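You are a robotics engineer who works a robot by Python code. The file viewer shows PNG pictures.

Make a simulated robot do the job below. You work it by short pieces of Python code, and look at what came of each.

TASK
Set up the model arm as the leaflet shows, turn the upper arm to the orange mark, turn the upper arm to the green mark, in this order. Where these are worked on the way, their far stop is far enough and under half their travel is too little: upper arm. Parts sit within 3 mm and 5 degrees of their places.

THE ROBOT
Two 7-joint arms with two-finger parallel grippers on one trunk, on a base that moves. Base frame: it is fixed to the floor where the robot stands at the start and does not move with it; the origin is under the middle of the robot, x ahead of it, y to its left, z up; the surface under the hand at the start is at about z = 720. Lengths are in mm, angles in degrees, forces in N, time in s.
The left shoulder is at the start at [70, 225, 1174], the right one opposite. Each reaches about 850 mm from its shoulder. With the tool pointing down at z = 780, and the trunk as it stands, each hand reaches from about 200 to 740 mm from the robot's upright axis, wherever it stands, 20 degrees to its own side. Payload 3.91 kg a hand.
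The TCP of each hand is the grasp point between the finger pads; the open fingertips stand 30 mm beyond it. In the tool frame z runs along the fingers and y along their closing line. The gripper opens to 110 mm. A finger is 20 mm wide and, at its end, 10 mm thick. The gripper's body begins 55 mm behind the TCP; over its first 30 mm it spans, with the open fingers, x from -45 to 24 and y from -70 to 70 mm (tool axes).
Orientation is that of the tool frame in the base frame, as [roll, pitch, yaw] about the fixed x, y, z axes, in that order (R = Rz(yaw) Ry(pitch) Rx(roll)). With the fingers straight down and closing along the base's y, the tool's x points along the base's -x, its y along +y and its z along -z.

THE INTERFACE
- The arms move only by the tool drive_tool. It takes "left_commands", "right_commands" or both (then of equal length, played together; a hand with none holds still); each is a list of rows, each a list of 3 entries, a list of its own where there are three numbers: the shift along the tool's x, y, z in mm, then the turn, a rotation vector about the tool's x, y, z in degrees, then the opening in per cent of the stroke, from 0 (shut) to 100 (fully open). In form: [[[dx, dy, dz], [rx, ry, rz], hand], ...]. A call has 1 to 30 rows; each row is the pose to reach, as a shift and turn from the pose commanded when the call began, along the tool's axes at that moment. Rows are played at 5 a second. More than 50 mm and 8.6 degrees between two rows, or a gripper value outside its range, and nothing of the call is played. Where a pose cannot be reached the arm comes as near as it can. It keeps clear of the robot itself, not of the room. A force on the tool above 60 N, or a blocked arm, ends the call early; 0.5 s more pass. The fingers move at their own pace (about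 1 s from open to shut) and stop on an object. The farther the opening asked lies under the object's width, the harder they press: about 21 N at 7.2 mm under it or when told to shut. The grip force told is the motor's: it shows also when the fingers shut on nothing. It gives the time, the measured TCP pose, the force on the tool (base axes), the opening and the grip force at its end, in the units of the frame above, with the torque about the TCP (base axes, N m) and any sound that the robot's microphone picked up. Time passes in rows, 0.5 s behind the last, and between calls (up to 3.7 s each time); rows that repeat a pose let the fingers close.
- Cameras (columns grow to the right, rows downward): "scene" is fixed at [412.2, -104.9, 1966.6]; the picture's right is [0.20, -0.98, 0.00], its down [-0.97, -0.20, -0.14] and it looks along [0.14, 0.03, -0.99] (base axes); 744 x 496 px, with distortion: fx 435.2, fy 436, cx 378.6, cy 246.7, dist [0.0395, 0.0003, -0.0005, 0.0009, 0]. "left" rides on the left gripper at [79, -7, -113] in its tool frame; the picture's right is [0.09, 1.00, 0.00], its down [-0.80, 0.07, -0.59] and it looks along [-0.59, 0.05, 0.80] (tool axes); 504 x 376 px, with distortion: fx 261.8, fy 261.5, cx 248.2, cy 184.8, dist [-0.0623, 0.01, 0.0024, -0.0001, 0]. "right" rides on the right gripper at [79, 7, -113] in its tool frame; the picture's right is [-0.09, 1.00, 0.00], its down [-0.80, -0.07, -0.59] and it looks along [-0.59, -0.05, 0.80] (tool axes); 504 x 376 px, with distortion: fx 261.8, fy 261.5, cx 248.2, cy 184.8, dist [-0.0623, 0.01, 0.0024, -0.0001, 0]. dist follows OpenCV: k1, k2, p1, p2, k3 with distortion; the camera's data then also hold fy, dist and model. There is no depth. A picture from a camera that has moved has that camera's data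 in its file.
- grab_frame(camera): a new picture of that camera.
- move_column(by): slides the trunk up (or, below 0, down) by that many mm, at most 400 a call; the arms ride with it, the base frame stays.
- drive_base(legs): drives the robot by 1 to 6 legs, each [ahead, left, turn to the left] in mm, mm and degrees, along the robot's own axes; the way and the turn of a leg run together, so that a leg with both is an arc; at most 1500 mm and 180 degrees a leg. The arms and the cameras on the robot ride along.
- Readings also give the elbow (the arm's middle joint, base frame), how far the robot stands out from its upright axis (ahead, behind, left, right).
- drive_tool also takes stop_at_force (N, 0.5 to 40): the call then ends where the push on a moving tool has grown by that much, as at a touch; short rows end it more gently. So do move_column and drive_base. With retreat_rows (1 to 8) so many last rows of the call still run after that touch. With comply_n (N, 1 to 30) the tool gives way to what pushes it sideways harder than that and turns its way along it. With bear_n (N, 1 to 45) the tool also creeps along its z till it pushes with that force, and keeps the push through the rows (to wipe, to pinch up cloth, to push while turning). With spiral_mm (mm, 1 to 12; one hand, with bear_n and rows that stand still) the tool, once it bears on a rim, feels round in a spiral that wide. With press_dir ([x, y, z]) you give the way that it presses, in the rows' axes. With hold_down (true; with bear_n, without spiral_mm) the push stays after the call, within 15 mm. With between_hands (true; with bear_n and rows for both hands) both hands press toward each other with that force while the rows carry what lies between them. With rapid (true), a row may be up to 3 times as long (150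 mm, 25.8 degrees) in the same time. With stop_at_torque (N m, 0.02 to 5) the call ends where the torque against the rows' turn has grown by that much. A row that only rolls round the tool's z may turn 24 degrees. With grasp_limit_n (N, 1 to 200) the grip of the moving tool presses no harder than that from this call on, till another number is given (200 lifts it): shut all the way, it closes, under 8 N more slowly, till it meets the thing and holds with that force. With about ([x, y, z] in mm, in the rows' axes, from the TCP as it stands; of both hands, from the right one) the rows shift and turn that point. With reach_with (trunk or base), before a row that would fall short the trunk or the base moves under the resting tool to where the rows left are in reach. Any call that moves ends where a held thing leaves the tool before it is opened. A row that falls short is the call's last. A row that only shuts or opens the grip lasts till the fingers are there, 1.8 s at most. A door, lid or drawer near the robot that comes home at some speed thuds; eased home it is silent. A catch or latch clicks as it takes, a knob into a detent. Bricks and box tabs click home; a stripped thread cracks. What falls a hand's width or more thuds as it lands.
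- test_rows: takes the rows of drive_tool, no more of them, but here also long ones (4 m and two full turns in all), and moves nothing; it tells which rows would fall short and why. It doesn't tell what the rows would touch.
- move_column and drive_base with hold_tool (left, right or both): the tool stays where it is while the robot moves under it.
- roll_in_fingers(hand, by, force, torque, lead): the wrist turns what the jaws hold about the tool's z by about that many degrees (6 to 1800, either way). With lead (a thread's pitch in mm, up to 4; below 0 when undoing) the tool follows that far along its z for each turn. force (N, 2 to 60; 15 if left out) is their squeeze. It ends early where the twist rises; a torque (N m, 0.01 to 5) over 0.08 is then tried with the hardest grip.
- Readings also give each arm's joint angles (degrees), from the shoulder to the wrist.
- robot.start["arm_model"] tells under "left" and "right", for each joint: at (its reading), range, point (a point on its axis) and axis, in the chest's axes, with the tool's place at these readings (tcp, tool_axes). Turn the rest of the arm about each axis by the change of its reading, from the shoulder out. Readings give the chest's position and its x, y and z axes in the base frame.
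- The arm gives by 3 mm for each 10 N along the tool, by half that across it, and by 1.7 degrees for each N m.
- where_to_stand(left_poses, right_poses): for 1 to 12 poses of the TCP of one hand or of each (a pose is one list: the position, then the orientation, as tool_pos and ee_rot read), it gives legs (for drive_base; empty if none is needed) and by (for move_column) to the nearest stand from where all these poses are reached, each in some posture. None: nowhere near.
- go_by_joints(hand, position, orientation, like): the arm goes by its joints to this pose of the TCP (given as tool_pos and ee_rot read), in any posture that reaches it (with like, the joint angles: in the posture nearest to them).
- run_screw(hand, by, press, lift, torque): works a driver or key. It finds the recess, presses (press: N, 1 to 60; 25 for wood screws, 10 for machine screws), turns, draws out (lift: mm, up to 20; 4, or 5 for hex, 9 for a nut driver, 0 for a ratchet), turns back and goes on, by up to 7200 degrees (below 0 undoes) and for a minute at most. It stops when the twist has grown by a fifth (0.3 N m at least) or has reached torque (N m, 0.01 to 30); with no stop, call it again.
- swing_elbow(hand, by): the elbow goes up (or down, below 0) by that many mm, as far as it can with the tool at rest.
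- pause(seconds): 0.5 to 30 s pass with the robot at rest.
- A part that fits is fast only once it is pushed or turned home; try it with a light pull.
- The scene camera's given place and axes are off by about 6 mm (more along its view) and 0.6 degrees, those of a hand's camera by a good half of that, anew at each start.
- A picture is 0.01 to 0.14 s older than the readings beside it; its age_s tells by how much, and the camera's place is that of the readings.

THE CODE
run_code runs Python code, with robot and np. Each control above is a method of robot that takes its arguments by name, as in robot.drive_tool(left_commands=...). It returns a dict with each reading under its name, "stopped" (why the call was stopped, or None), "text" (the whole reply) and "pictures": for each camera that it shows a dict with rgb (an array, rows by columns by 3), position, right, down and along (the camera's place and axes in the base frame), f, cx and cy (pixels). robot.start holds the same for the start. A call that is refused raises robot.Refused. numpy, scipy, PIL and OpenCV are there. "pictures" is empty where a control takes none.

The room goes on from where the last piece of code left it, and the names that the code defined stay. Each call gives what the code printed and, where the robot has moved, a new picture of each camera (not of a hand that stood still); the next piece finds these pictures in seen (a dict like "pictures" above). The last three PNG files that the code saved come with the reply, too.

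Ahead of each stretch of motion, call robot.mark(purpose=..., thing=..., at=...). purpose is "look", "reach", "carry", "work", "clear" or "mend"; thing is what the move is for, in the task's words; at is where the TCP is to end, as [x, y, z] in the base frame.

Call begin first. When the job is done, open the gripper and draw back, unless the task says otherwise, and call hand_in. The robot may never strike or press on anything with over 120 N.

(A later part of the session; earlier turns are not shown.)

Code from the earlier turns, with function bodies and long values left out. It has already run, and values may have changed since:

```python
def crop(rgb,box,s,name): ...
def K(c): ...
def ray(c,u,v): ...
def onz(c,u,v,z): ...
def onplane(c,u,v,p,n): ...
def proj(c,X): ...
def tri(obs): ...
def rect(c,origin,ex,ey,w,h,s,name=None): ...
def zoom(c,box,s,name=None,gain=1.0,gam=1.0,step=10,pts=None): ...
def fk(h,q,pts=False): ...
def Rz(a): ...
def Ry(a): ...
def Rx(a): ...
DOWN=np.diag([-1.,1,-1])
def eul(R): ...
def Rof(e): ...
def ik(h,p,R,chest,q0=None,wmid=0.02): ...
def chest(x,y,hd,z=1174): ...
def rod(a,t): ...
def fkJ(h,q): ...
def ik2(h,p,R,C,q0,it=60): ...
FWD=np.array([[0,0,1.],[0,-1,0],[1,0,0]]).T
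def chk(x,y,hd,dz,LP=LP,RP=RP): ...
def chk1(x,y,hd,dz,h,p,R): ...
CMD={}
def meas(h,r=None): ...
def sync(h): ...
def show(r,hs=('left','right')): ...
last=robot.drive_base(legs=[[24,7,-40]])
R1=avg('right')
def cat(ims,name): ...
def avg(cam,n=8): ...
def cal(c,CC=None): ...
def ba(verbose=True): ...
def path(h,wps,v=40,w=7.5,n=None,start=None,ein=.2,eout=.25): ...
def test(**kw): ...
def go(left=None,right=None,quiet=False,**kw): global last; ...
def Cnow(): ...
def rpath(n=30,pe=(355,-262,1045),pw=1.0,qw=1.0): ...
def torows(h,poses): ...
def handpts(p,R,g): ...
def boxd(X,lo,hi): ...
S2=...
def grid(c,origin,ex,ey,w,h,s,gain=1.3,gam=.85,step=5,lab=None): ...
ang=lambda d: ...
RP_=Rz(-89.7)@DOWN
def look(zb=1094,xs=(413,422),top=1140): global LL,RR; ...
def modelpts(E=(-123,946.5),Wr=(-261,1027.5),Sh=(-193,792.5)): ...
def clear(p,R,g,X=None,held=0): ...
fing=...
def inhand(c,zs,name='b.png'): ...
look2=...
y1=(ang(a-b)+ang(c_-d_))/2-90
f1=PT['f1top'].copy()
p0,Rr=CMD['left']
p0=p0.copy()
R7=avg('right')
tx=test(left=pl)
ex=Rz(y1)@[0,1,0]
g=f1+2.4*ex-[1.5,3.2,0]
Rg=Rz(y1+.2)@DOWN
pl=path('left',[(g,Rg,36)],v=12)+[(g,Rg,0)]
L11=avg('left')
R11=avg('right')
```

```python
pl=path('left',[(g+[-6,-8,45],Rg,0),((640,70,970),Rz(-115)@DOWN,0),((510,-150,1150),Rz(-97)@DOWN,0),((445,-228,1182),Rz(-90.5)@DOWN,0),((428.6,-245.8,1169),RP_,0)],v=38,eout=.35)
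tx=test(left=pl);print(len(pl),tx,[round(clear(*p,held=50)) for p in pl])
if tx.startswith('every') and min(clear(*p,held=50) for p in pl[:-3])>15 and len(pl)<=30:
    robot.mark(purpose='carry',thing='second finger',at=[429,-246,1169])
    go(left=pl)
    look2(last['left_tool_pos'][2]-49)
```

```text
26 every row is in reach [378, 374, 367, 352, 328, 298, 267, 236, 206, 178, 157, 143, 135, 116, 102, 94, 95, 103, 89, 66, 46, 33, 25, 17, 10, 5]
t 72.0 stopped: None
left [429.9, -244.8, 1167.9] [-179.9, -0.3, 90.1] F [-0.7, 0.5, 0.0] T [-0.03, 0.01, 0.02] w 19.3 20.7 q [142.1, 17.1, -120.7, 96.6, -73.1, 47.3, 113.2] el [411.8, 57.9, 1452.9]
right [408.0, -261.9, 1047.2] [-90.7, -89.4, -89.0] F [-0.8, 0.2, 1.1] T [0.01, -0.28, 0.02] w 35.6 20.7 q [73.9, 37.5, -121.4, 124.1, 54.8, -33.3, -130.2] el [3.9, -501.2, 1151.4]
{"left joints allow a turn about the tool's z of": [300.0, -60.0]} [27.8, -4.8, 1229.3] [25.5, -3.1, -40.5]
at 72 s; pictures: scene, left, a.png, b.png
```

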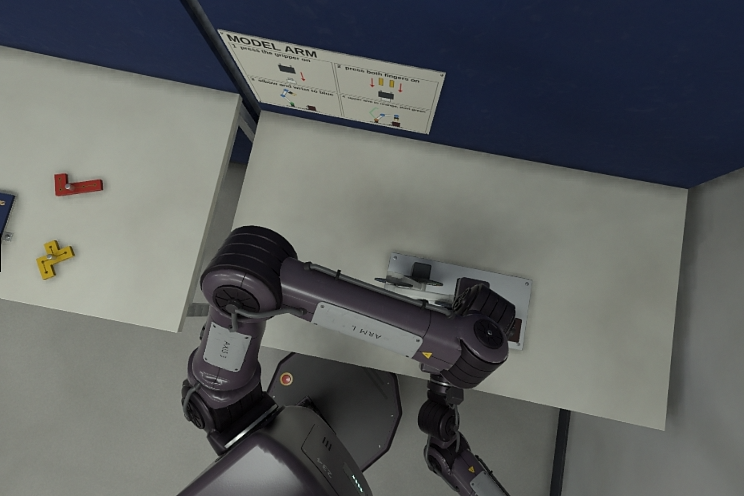

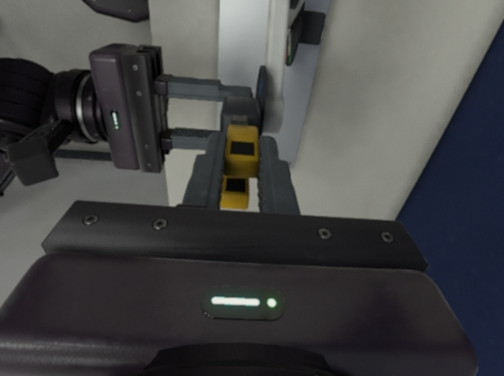

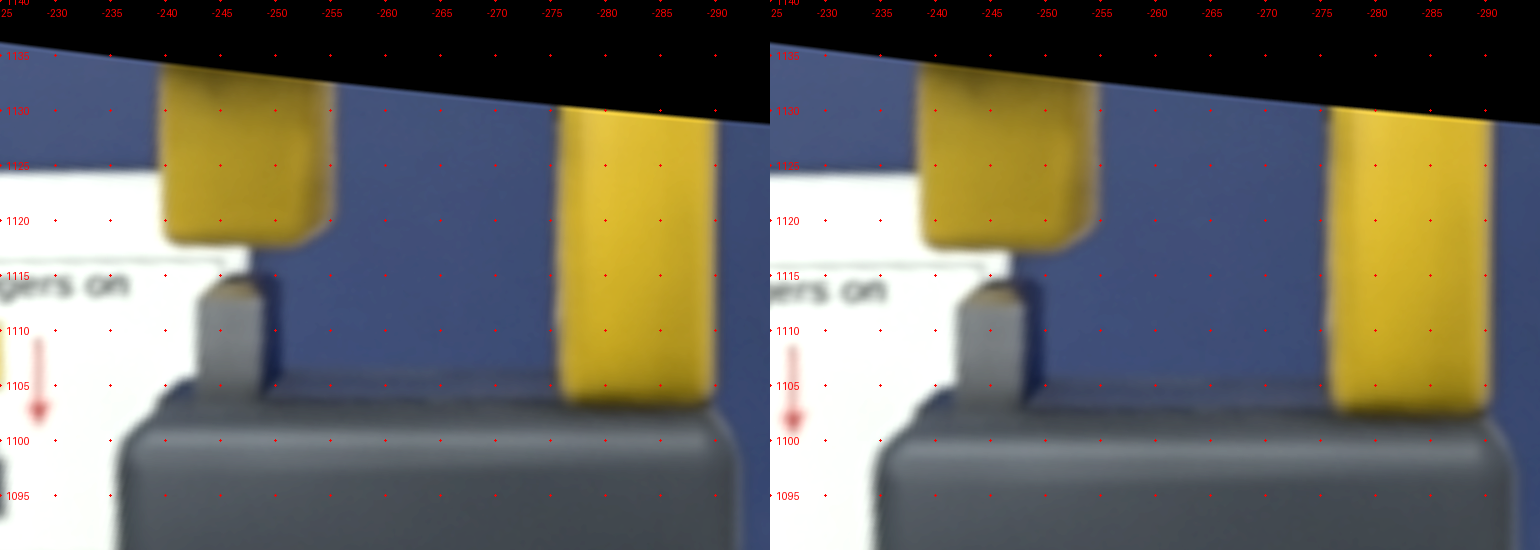

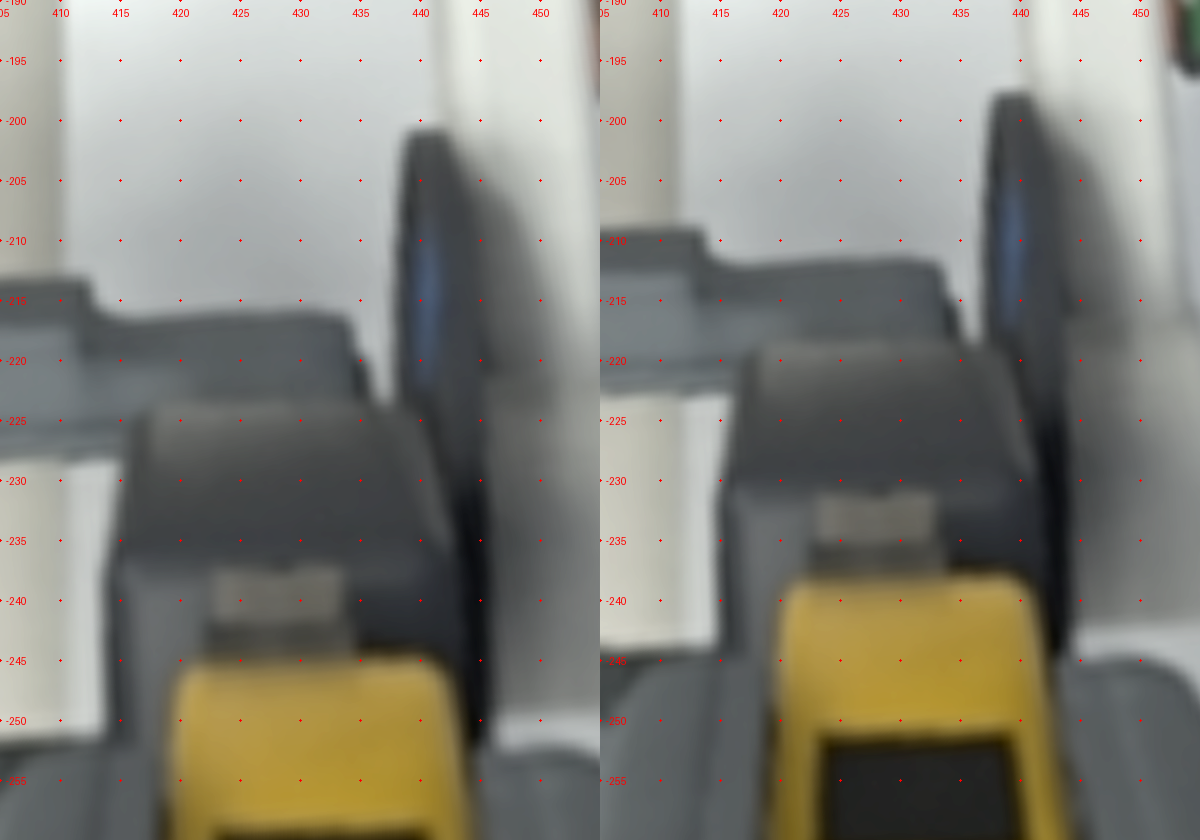

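```python
p0,Rr=CMD['left'];p0=p0.copy()
pl=[(p0+[-2.0,1.1,-d],Rr,0) for d in (.5,2,4,6,8)]
robot.mark(purpose='carry',thing='second finger',at=pl[-1][0].round().tolist())
go(left=pl,stop_at_force=4)
if not last['stopped'] and abs(last['left_ft_force'][2])<2.5 and np.linalg.norm(last['left_ft_force'][:2])<3:
    p0=CMD['left'][0].copy()
    robot.mark(purpose='work',thing='second finger',at=(p0+[0,0,-7]).round().tolist())
    go(left=[(p0+[0,0,-d],Rr,0) for d in np.arange(2,19,1.3)],stop_at_force=22)
look2(last['left_tool_pos'][2]-49)
```

```text
t 73.4 stopped: None
left [428.0, -244.0, 1160.5] [-179.8, -0.3, 90.0] F [-1.7, -0.3, -0.9] T [0.01, 0.13, 0.03] w 19.3 20.6 q [141.1, 17.6, -120.4, 97.5, -72.5, 46.2, 114.1] el [418.3, 62.0, 1452.1]
right [408.0, -261.9, 1047.2] [-91.1, -89.4, -88.6] F [-0.9, -0.1, 2.3] T [0.02, 0.28, 0.11] w 35.6 20.6 q [73.9, 37.5, -121.4, 124.1, 54.7, -33.3, -130.2] el [3.9, -501.2, 1151.4]
{"left joints allow a turn about the tool's z of": [300.0, -60.0]} [27.6, -4.9, 1229.2] [25.5, -3.1, -40.5]
t 76.6 stopped: stopped in row 13 (left hand): the force on the tool changed by as much as was asked; the commanded pose now lies on the row's line, as far along as the tool got
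left [426.3, -245.1, 1153.9] [180.0, -0.2, 90.2] F [-1.0, -0.8, 1.6] T [-0.08, -0.04, 0.02] w 19.3 20.9 q [141.0, 17.7, -121.0, 98.5, -70.9, 45.5, 115.4] el [416.9, 59.6, 1450.4]
right [408.0, -262.2, 1047.1] [-92.0, -89.6, -87.7] F [-2.1, 2.4, 1.5] T [-0.1, -0.1, -0.25] w 35.6 21.0 q [74.0, 37.6, -121.4, 124.1, 54.5, -33.3, -130.2] el [3.9, -501.2, 1151.4]
{"left joints allow a turn about the tool's z of": [300.0, -60.0], 'heard': 'snap', 'stopped in row 13 (left hand)': "the force on the tool changed by as much as was asked; the commanded pose now lies on the row's line, as far along as the tool got"} [28.4, -5.7, 1228.5] [25.4, -3.1, -40.5]
at 77 s; pictures: scene, left, a.png, b.png
```

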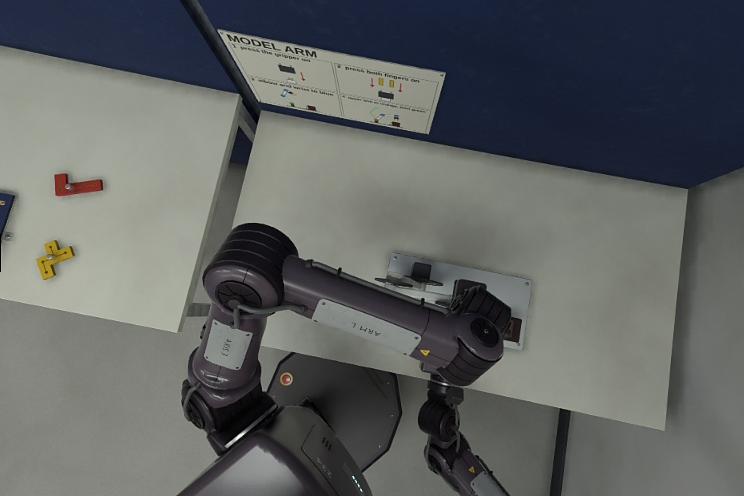

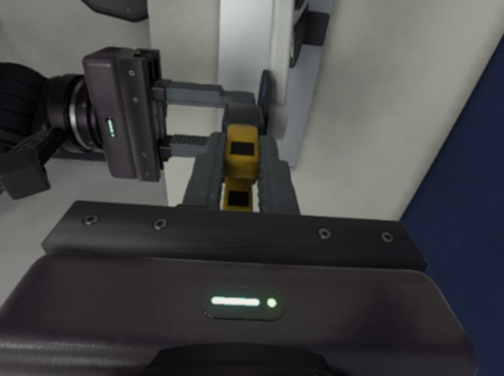

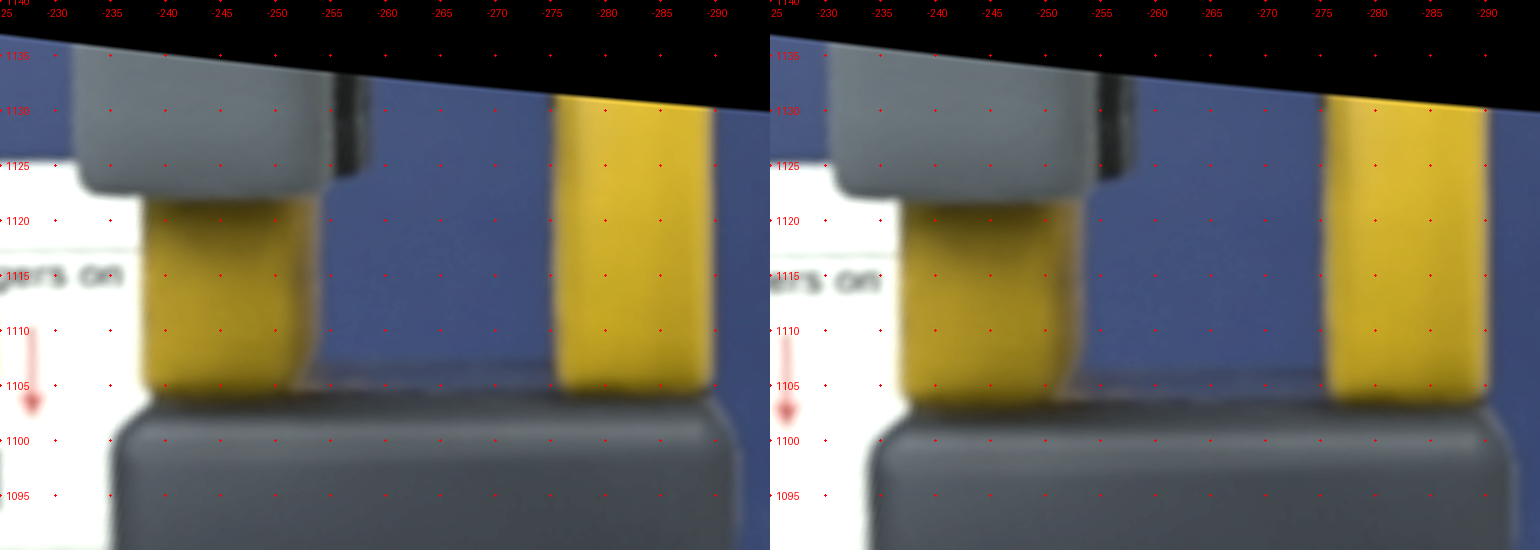

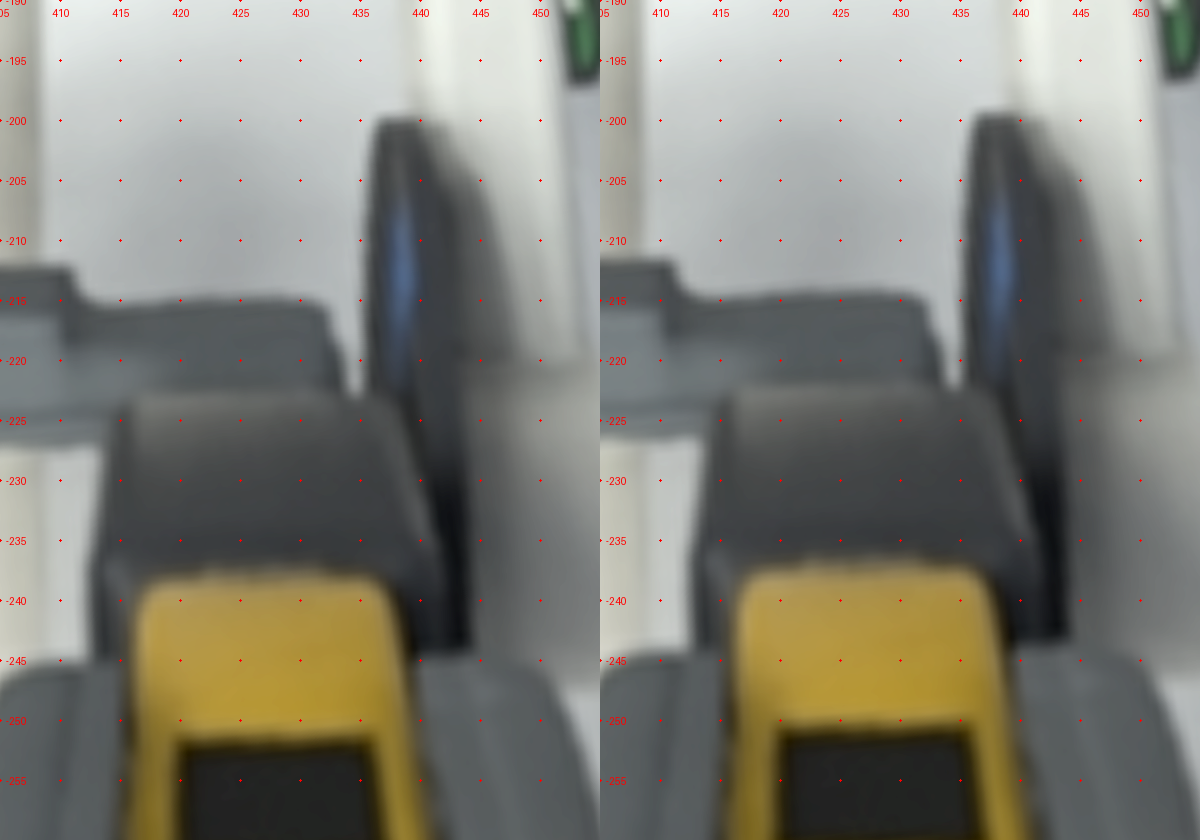

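```python
p0,Rr=CMD['left'];p0=p0.copy()
robot.mark(purpose='work',thing='second finger',at=(p0+[0,0,2]).round().tolist())
go(left=[(p0+[0,0,d],Rr,0) for d in (.7,1.2,1.6,1.9)])
R7=avg('right')
cat([grid(c,(418,-225,1135),(0,-1,0),(0,0,-1),75,45,10,gain=1.6) for c in (RR,R7)],'a.png')
```

```text
t 77.4 stopped: None
left [426.3, -245.0, 1153.9] [-179.9, -0.2, 90.2] F [-0.7, -2.4, -4.3] T [-0.15, -0.02, 0.04] w 19.3 20.9 q [141.1, 17.9, -120.9, 98.7, -70.9, 45.4, 115.5] el [416.9, 61.6, 1447.6]
right [408.0, -262.2, 1047.1] [-90.7, -89.6, -88.8] F [-1.4, 2.9, 1.5] T [-0.03, 0.07, -0.08] w 35.6 20.6 q [74.0, 37.6, -121.4, 124.1, 54.6, -33.3, -130.4] el [3.9, -501.2, 1151.4]
{"left joints allow a turn about the tool's z of": [300.0, -60.0]} [28.8, -6.2, 1228.6] [25.5, -3.1, -40.5]
at 77 s; pictures: scene, a.png
```

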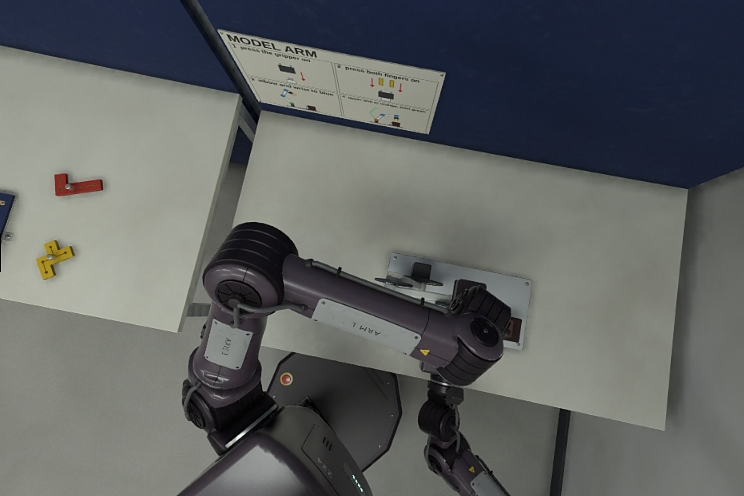

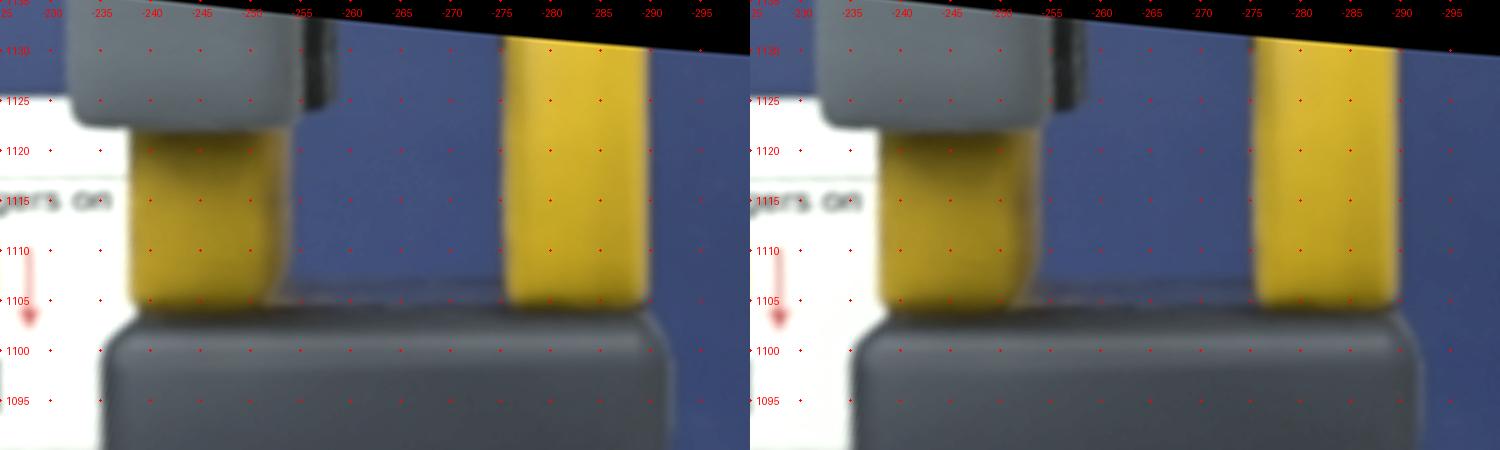

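```python
for park in [(570,10,1120),(580,10,1080),(590,10,1040)]:
    pl=path('left',[(p0+[0,4,36],Rr,36),((480,-165,1180),Rz(-94)@DOWN,50),(park,Rz(-105)@DOWN,80)],v=36,eout=.35,start=(CMD['left'][0],Rr,34))
    tx=test(left=pl);print(park,len(pl),tx)
    if tx.startswith('every'): break
if tx.startswith('every'):
    robot.mark(purpose='clear',thing='second finger',at=list(park))
    go(left=[(CMD['left'][0],CMD['left'][1],34)],quiet=True)
    go(left=pl)
    L12=avg('left');R12=avg('right');S12=avg('scene')
    cat([grid(R12,(413,-225,1135),(0,-1,0),(0,0,-1),75,130,7,gain=1.6),grid(R12,(473,-70,1000),(0,-1,0),(0,0,-1),105,105,7)],'a.png')
```

```text
(570, 10, 1120) 12 left hand would fall short: row 10, 11, 12 (row 10: joint 3, 5 at its end (1 is at the shoulder); short by 6.0 mm and 0.0 degrees; another posture of the arm reaches the last pose; with reach_with the robot looks for a place from which the rows are in reach)
(580, 10, 1080) 13 left hand would fall short: row 12, 13 (row 12: joint 3, 5 at its end (1 is at the shoulder); short by 4.0 mm and 0.0 degrees; another posture of the arm reaches the last pose; with reach_with the robot looks for a place from which the rows are in reach)
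(590, 10, 1040) 14 every row is in reach
t 83.1 stopped: None
left [590.3, 10.1, 1038.6] [-179.8, -0.1, 74.9] F [-0.1, -0.6, -0.8] T [0.01, -0.02, 0.0] w 87.1 0.0 q [147.5, 64.4, -146.4, 110.2, -80.8, 19.4, 60.9] el [462.4, 269.0, 1341.3]
right [405.6, -262.6, 1048.1] [-83.8, -89.8, -95.8] F [-5.0, -0.6, 1.4] T [-0.12, -0.17, -0.2] w 35.6 20.7 q [74.1, 37.8, -121.5, 124.0, 54.5, -33.0, -130.1] el [2.4, -498.3, 1150.7]
{"left joints allow a turn about the tool's z of": [230.0, -110.0]} [27.1, -2.5, 1229.1] [25.5, -3.1, -40.5]
at 83 s; pictures: scene, right, left, a.png
```

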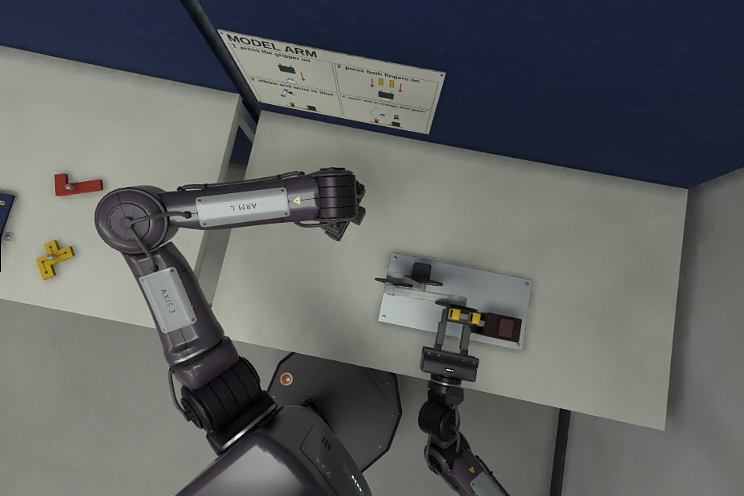

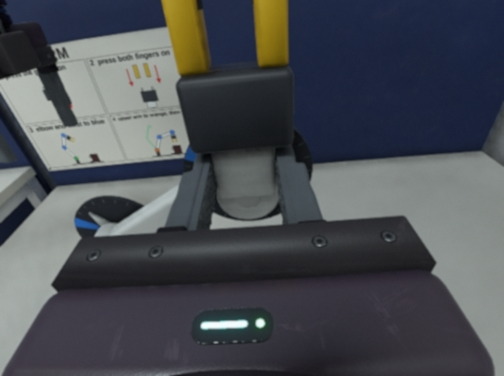

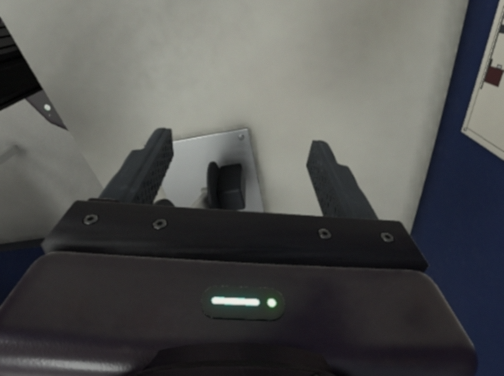

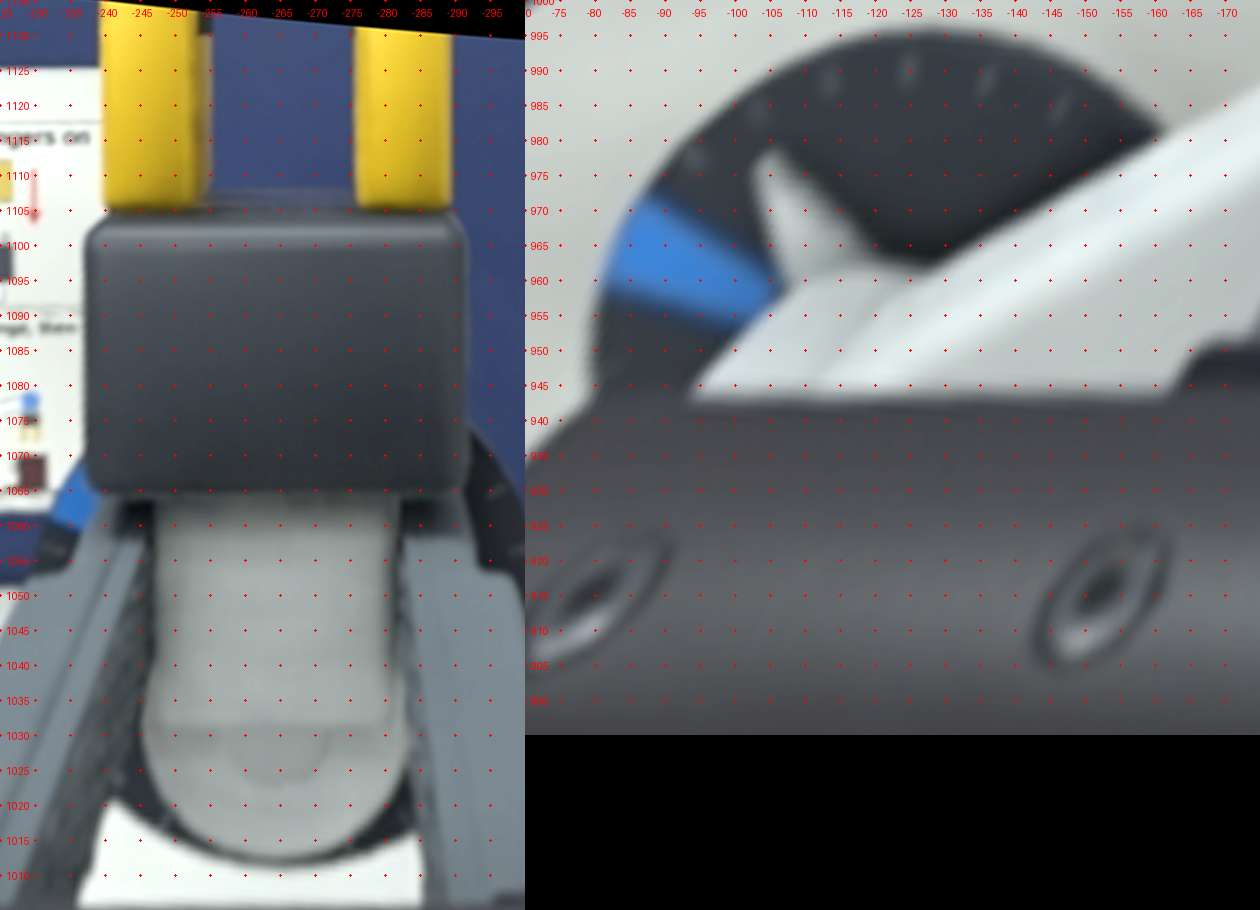

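```python
E=np.array([0,-122.3,947.5]);W0=np.array([0,-260.8,1027.5])
def wpose(e,r,x=405.,g=0,off=(0,0,0)):
    return (E+Rx(e)@(W0-E)+Rx(r)@np.array([0,0,21.])+[x,0,0]+off,Rx(r)@FWD,g)
def ease(n,ein=.2,eout=.25):
    u=np.linspace(0,1,400);vel=np.minimum(1,np.minimum(.25+.75*u/ein,.2+.8*(1-u)/eout));cum=np.r_[0,np.cumsum((vel[1:]+vel[:-1])/2)]
    return np.interp(np.arange(1,n+1)/n,u,cum/cum[-1])
pr=[wpose(-35*t,8*t,x=405.6-.8*t) for t in ease(18)]
pr2=[wpose(-35,8+122*t,x=404.8) for t in np.linspace(0,1,11)[1:]]
tx=test(right=pr+pr2);print(tx)
if tx.startswith('every'):
    robot.mark(purpose='work',thing='elbow of the model arm',at=pr[-1][0].round().tolist())
    go(right=pr,stop_at_force=32)
    S13=avg('scene')
    cat([zoom(c,(365,245,500,335),6,gain=1.3,gam=.9) for c in (S12,S13)],'a.png')
```

```text
every row is in reach
t 87.8 stopped: None
left [591.3, 9.7, 1039.9] [-179.8, 0.0, 74.9] F [-0.1, 0.3, -0.5] T [-0.01, 0.02, -0.01] w 87.1 0.0 q [147.8, 64.7, -146.4, 110.5, -81.1, 19.3, 60.9] el [463.0, 271.1, 1336.4]
right [407.2, -197.4, 1108.9] [-97.9, -82.7, -82.2] F [-0.7, -5.3, -8.3] T [-0.38, 0.15, 0.05] w 35.6 20.8 q [73.6, 28.2, -114.1, 130.9, 58.2, -48.9, -134.3] el [50.6, -481.5, 1142.3]
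{"right joints allow a turn about the tool's z of": [340.0, -60.0]} [30.0, -4.8, 1230.6] [25.5, -3.1, -40.5]
at 88 s; pictures: scene, right, a.png
```

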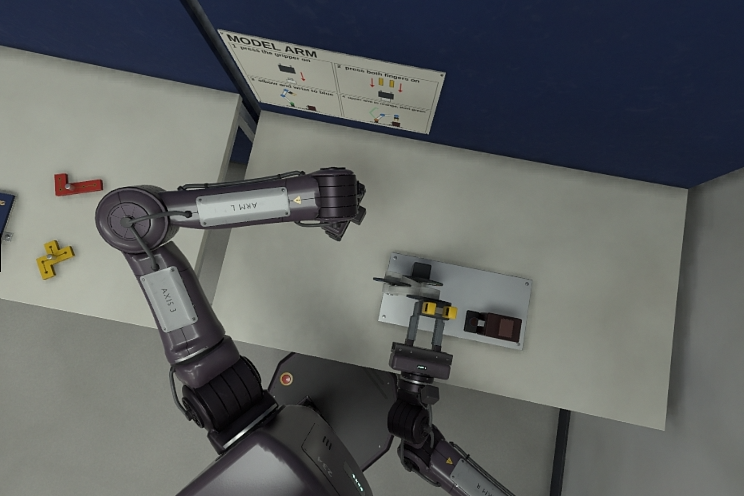

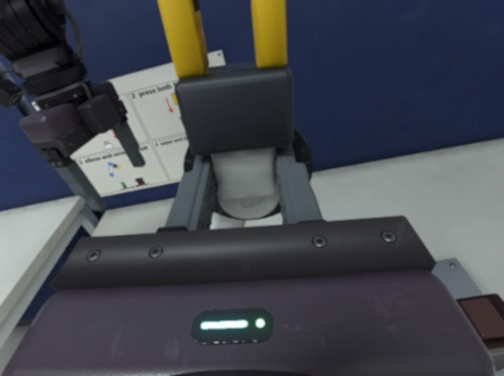

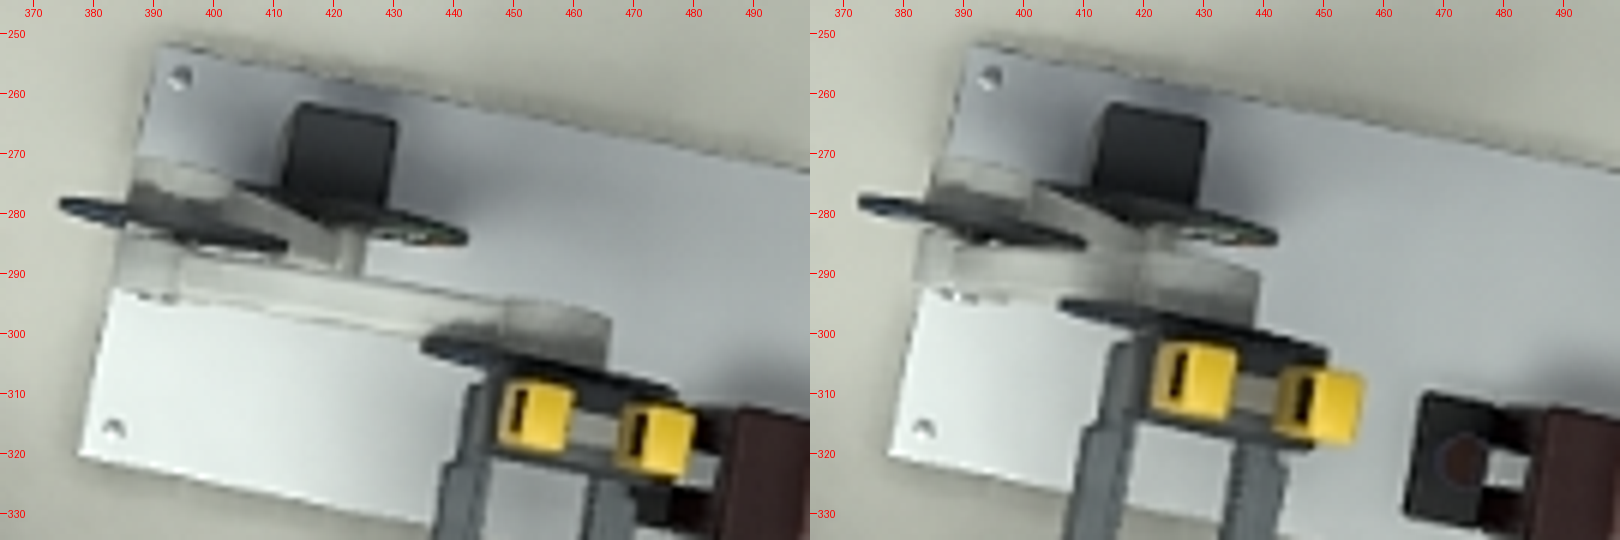

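```python
pr=[wpose(-35-.5*t,8+122.7*t,x=404.8) for t in ease(24)]
tx=test(right=pr);print(tx)
if tx.startswith('every'):
    robot.mark(purpose='work',thing='wrist of the model arm',at=pr[-1][0].round().tolist())
    go(right=pr,stop_at_torque=1.0)
    S14=avg('scene');R14=avg('right')
    cat([grid(R14,(444,-135,1145),(0,-1,0),(0,0,-1),115,115,7,gain=1.6),grid(R14,(473,-70,1000),(0,-1,0),(0,0,-1),105,105,7)],'a.png')
    cat([zoom(c,(365,245,500,335),6,gain=1.3,gam=.9) for c in (S2,S14)],'b.png')
    roll=lambda R:np.degrees(np.arctan2(-R[1,0],R[2,0]))
    print(roll(meas('right')[1]),pr[-1][0])
```

```text
every row is in reach
t 92.9 stopped: None
left [591.2, 10.2, 1039.9] [-179.8, 0.0, 74.9] F [-0.5, 0.2, -0.9] T [-0.01, 0.01, 0.01] w 87.1 0.0 q [147.8, 64.6, -146.3, 110.4, -81.1, 19.4, 60.9] el [463.0, 271.1, 1336.4]
right [405.8, -207.6, 1077.3] [-90.4, 40.6, -90.1] F [-1.8, -4.3, -6.5] T [-0.28, 0.11, 0.27] w 35.6 21.1 q [48.2, 33.6, -95.5, 128.8, 46.8, -36.3, -20.8] el [-15.3, -458.3, 1054.8]
{"right joints allow a turn about the tool's z of": [220.0, -180.0]} [28.8, -4.9, 1228.0] [25.5, -3.1, -40.5]
130.60004311962447 [ 404.8        -204.5195839  1079.36253435]
at 93 s; pictures: scene, right, a.png, b.png
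```

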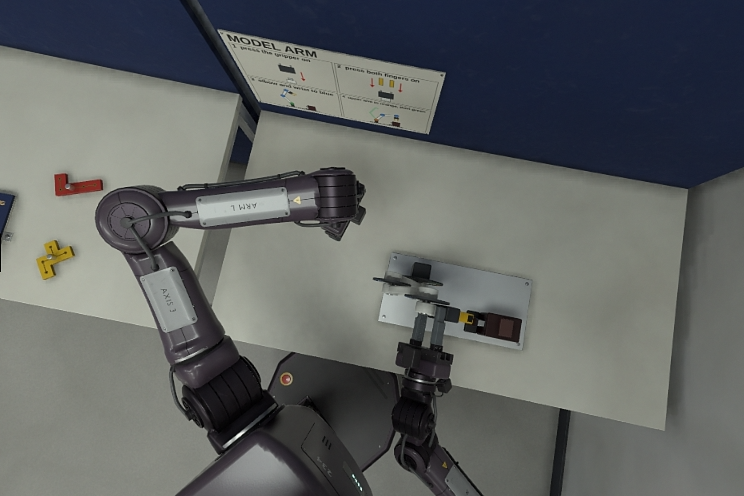

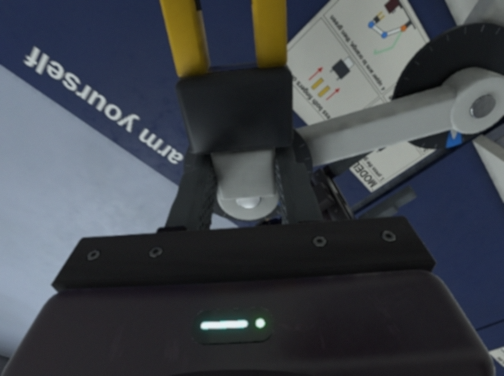

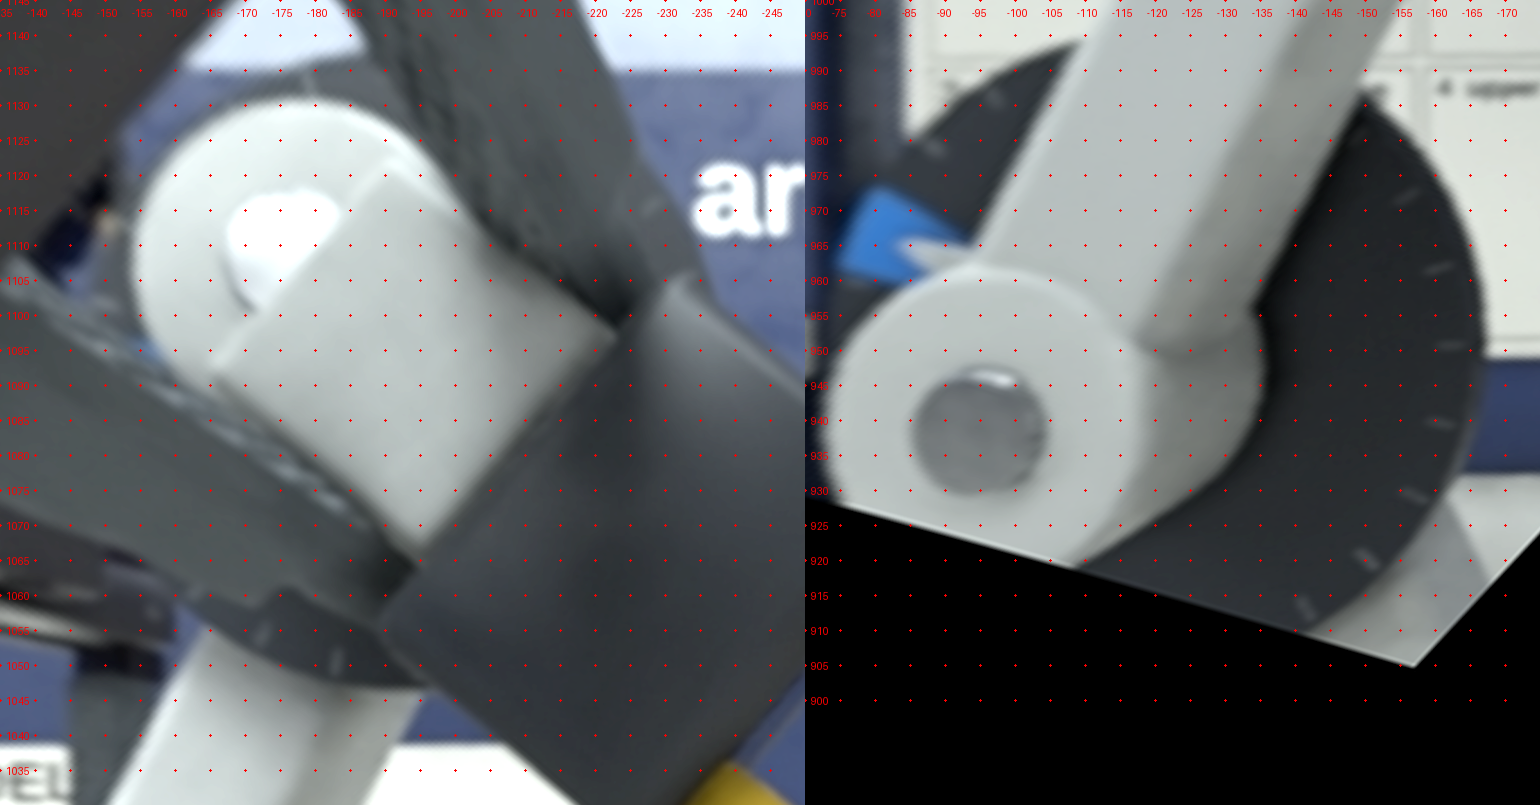

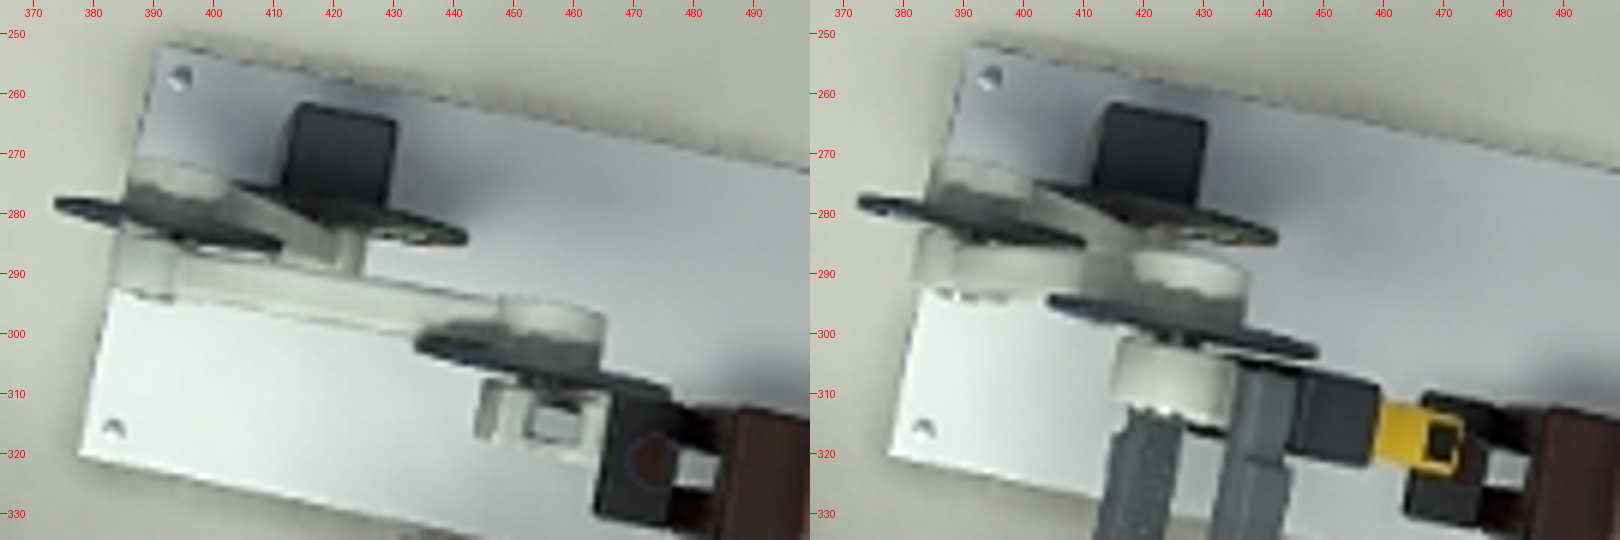

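```python
p,R=CMD['right'];p=p+[0,-1.5,-1.5]
robot.mark(purpose='clear',thing='wrist of the model arm',at=(p+[-30,0,0]).round().tolist())
go(right=[(p,R,56),(p,R,56),(p+[-8,0,0],R,58),(p+[-22,0,0],R,60),(p+[-32,0,0],R,60)])
S15=avg('scene');R15=avg('right')
cat([grid(R15,(443,-135,1145),(0,-1,0),(0,0,-1),115,115,7,gain=1.6),grid(R15,(473,-70,1000),(0,-1,0),(0,0,-1),105,105,7)],'a.png')
grid(R1,(505,-130,860),(0,-1,0),(0,0,-1),130,130,7).save('b.png')
```

```text
t 94.3 stopped: None
left [590.3, 10.6, 1039.3] [-179.8, 0.0, 74.9] F [0.6, 0.5, 0.7] T [0.01, 0.0, 0.01] w 87.1 0.0 q [147.7, 64.4, -146.3, 110.3, -81.1, 19.5, 60.9] el [461.4, 268.7, 1339.3]
right [373.2, -207.4, 1078.7] [-90.2, 41.0, -89.8] F [0.0, 0.3, 0.5] T [0.02, 0.01, 0.0] w 65.8 0.0 q [46.6, 37.8, -98.5, 134.5, 51.1, -34.3, -25.1] el [-41.6, -461.5, 1057.3]
{"right joints allow a turn about the tool's z of": [210.0, -160.0]} [28.7, -3.0, 1230.2] [25.5, -3.1, -40.5]
at 94 s; pictures: scene, right, a.png, b.png
```

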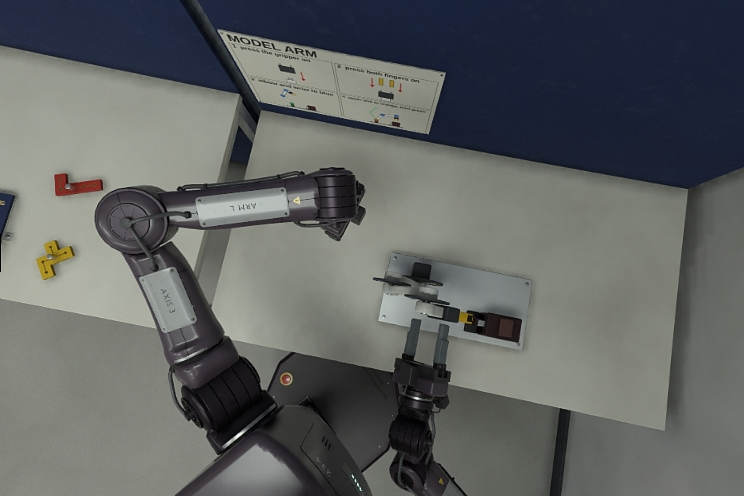

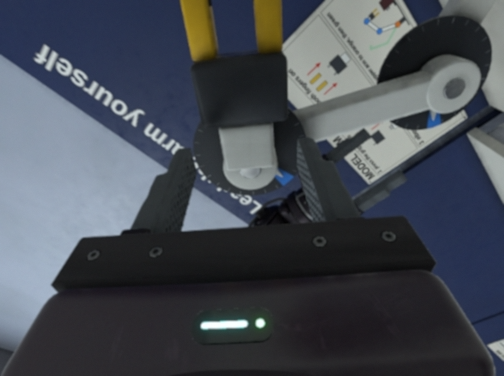

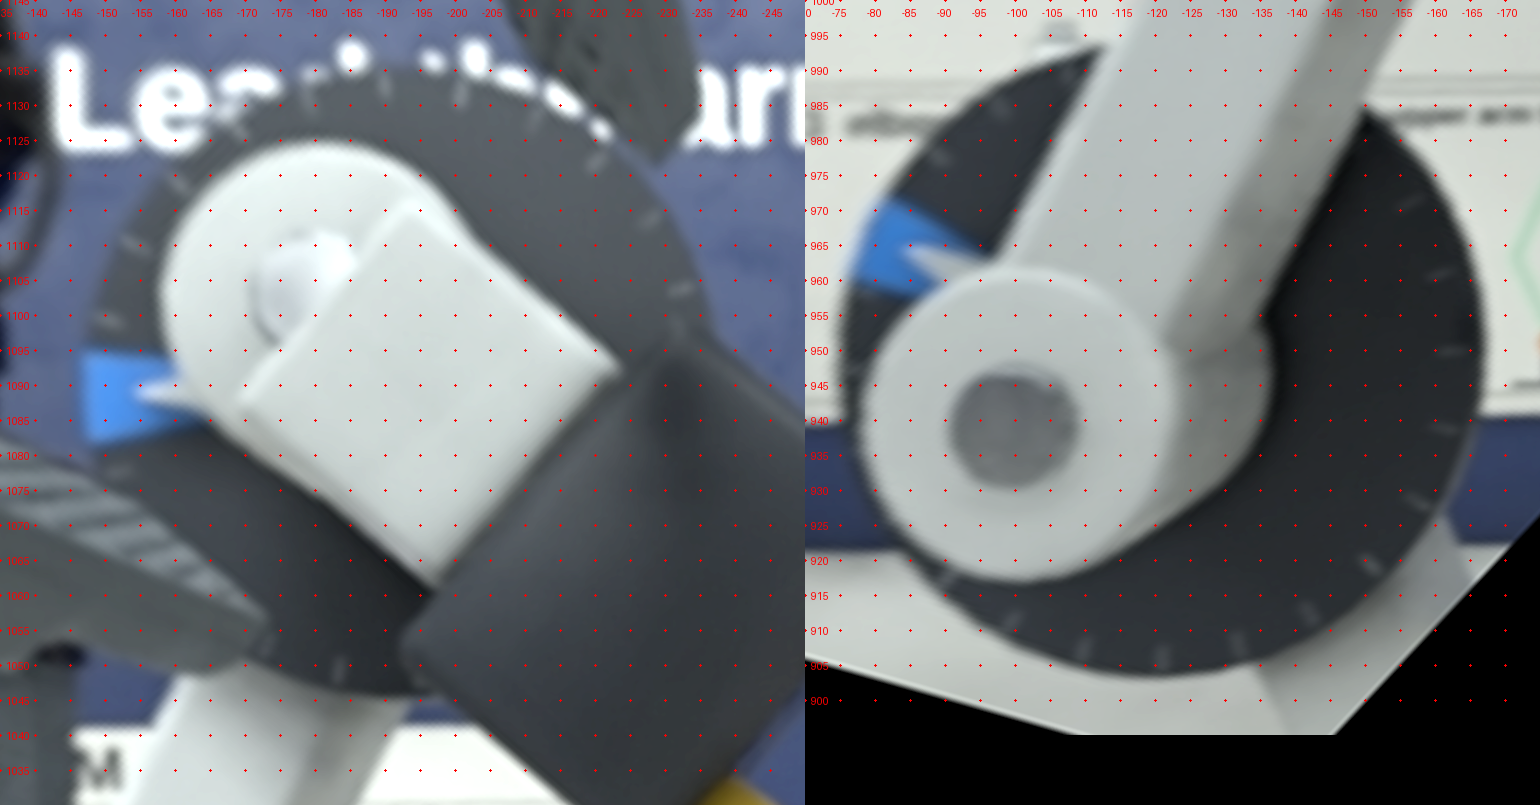

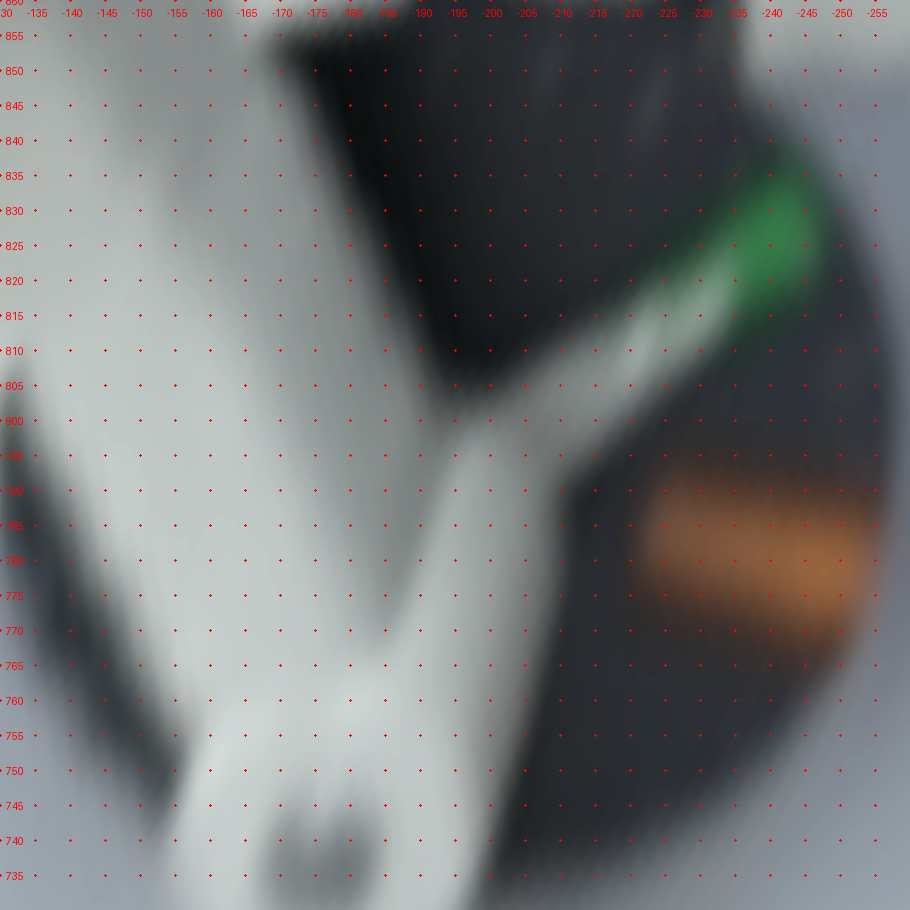

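```python
SH=np.array([0,-193.5,793.]);RG=92.
def upose(a,x,g): return (SH+Rx(a)@np.array([0,0,RG])+[x,0,0],Rx(a+180)@FWD,g)
Wn=np.array([0,-191.5,1091.])
GP=np.array([Wn+Rx(130.5)@np.array([0,y,z])+[x,0,0] for x in(413,443) for y in(-27,0,27) for z in np.linspace(0,120,9)])
MP=np.r_[modelpts(E=(-121,948),Wr=Wn[1:]),GP]
pr=path('right',[((378,-178,965),Rx(143)@FWD,56),((398,-158,888),Rx(153)@FWD,52),upose(-25.3,432,50)],v=30,eout=.35)
tx=test(right=pr+[upose(-25.3,466,50),upose(0,466,0),upose(27,466,0)]);print(len(pr),tx,[round(clear(*p)) for p in pr])
if tx.startswith('every'):
    robot.mark(purpose='reach',thing='upper arm',at=pr[-1][0].round().tolist())
    go(right=pr)
    R16=avg('right')
    cat([grid(R16,(479,-105,935),(0,-1,0),(0,0,-1),120,170,5,gain=1.4,step=10),grid(R16,(503,-130,860),(0,-1,0),(0,0,-1),130,130,7)],'a.png')
```

```text
11 every row is in reach [10, 10, 9, 7, 26, 37, 38, 46, 39, 28, 22]
t 96.8 stopped: None
left [590.5, 10.4, 1039.2] [-179.8, 0.0, 74.9] F [0.7, -0.4, -0.5] T [-0.02, 0.0, 0.06] w 87.1 0.1 q [147.6, 64.4, -146.2, 110.4, -81.0, 19.5, 61.1] el [463.5, 269.2, 1337.2]
right [433.7, -154.6, 874.4] [-90.6, 64.7, -90.5] F [0.9, -0.5, -1.1] T [-0.01, -0.01, 0.0] w 55.8 0.0 q [29.4, 17.4, -100.3, 91.8, 52.9, -10.6, 5.8] el [-6.5, -360.7, 971.8]
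{"right joints allow a turn about the tool's z of": [210.0, -200.0]} [29.5, -2.4, 1229.4] [25.5, -3.1, -40.5]
at 97 s; pictures: scene, right, a.png
```

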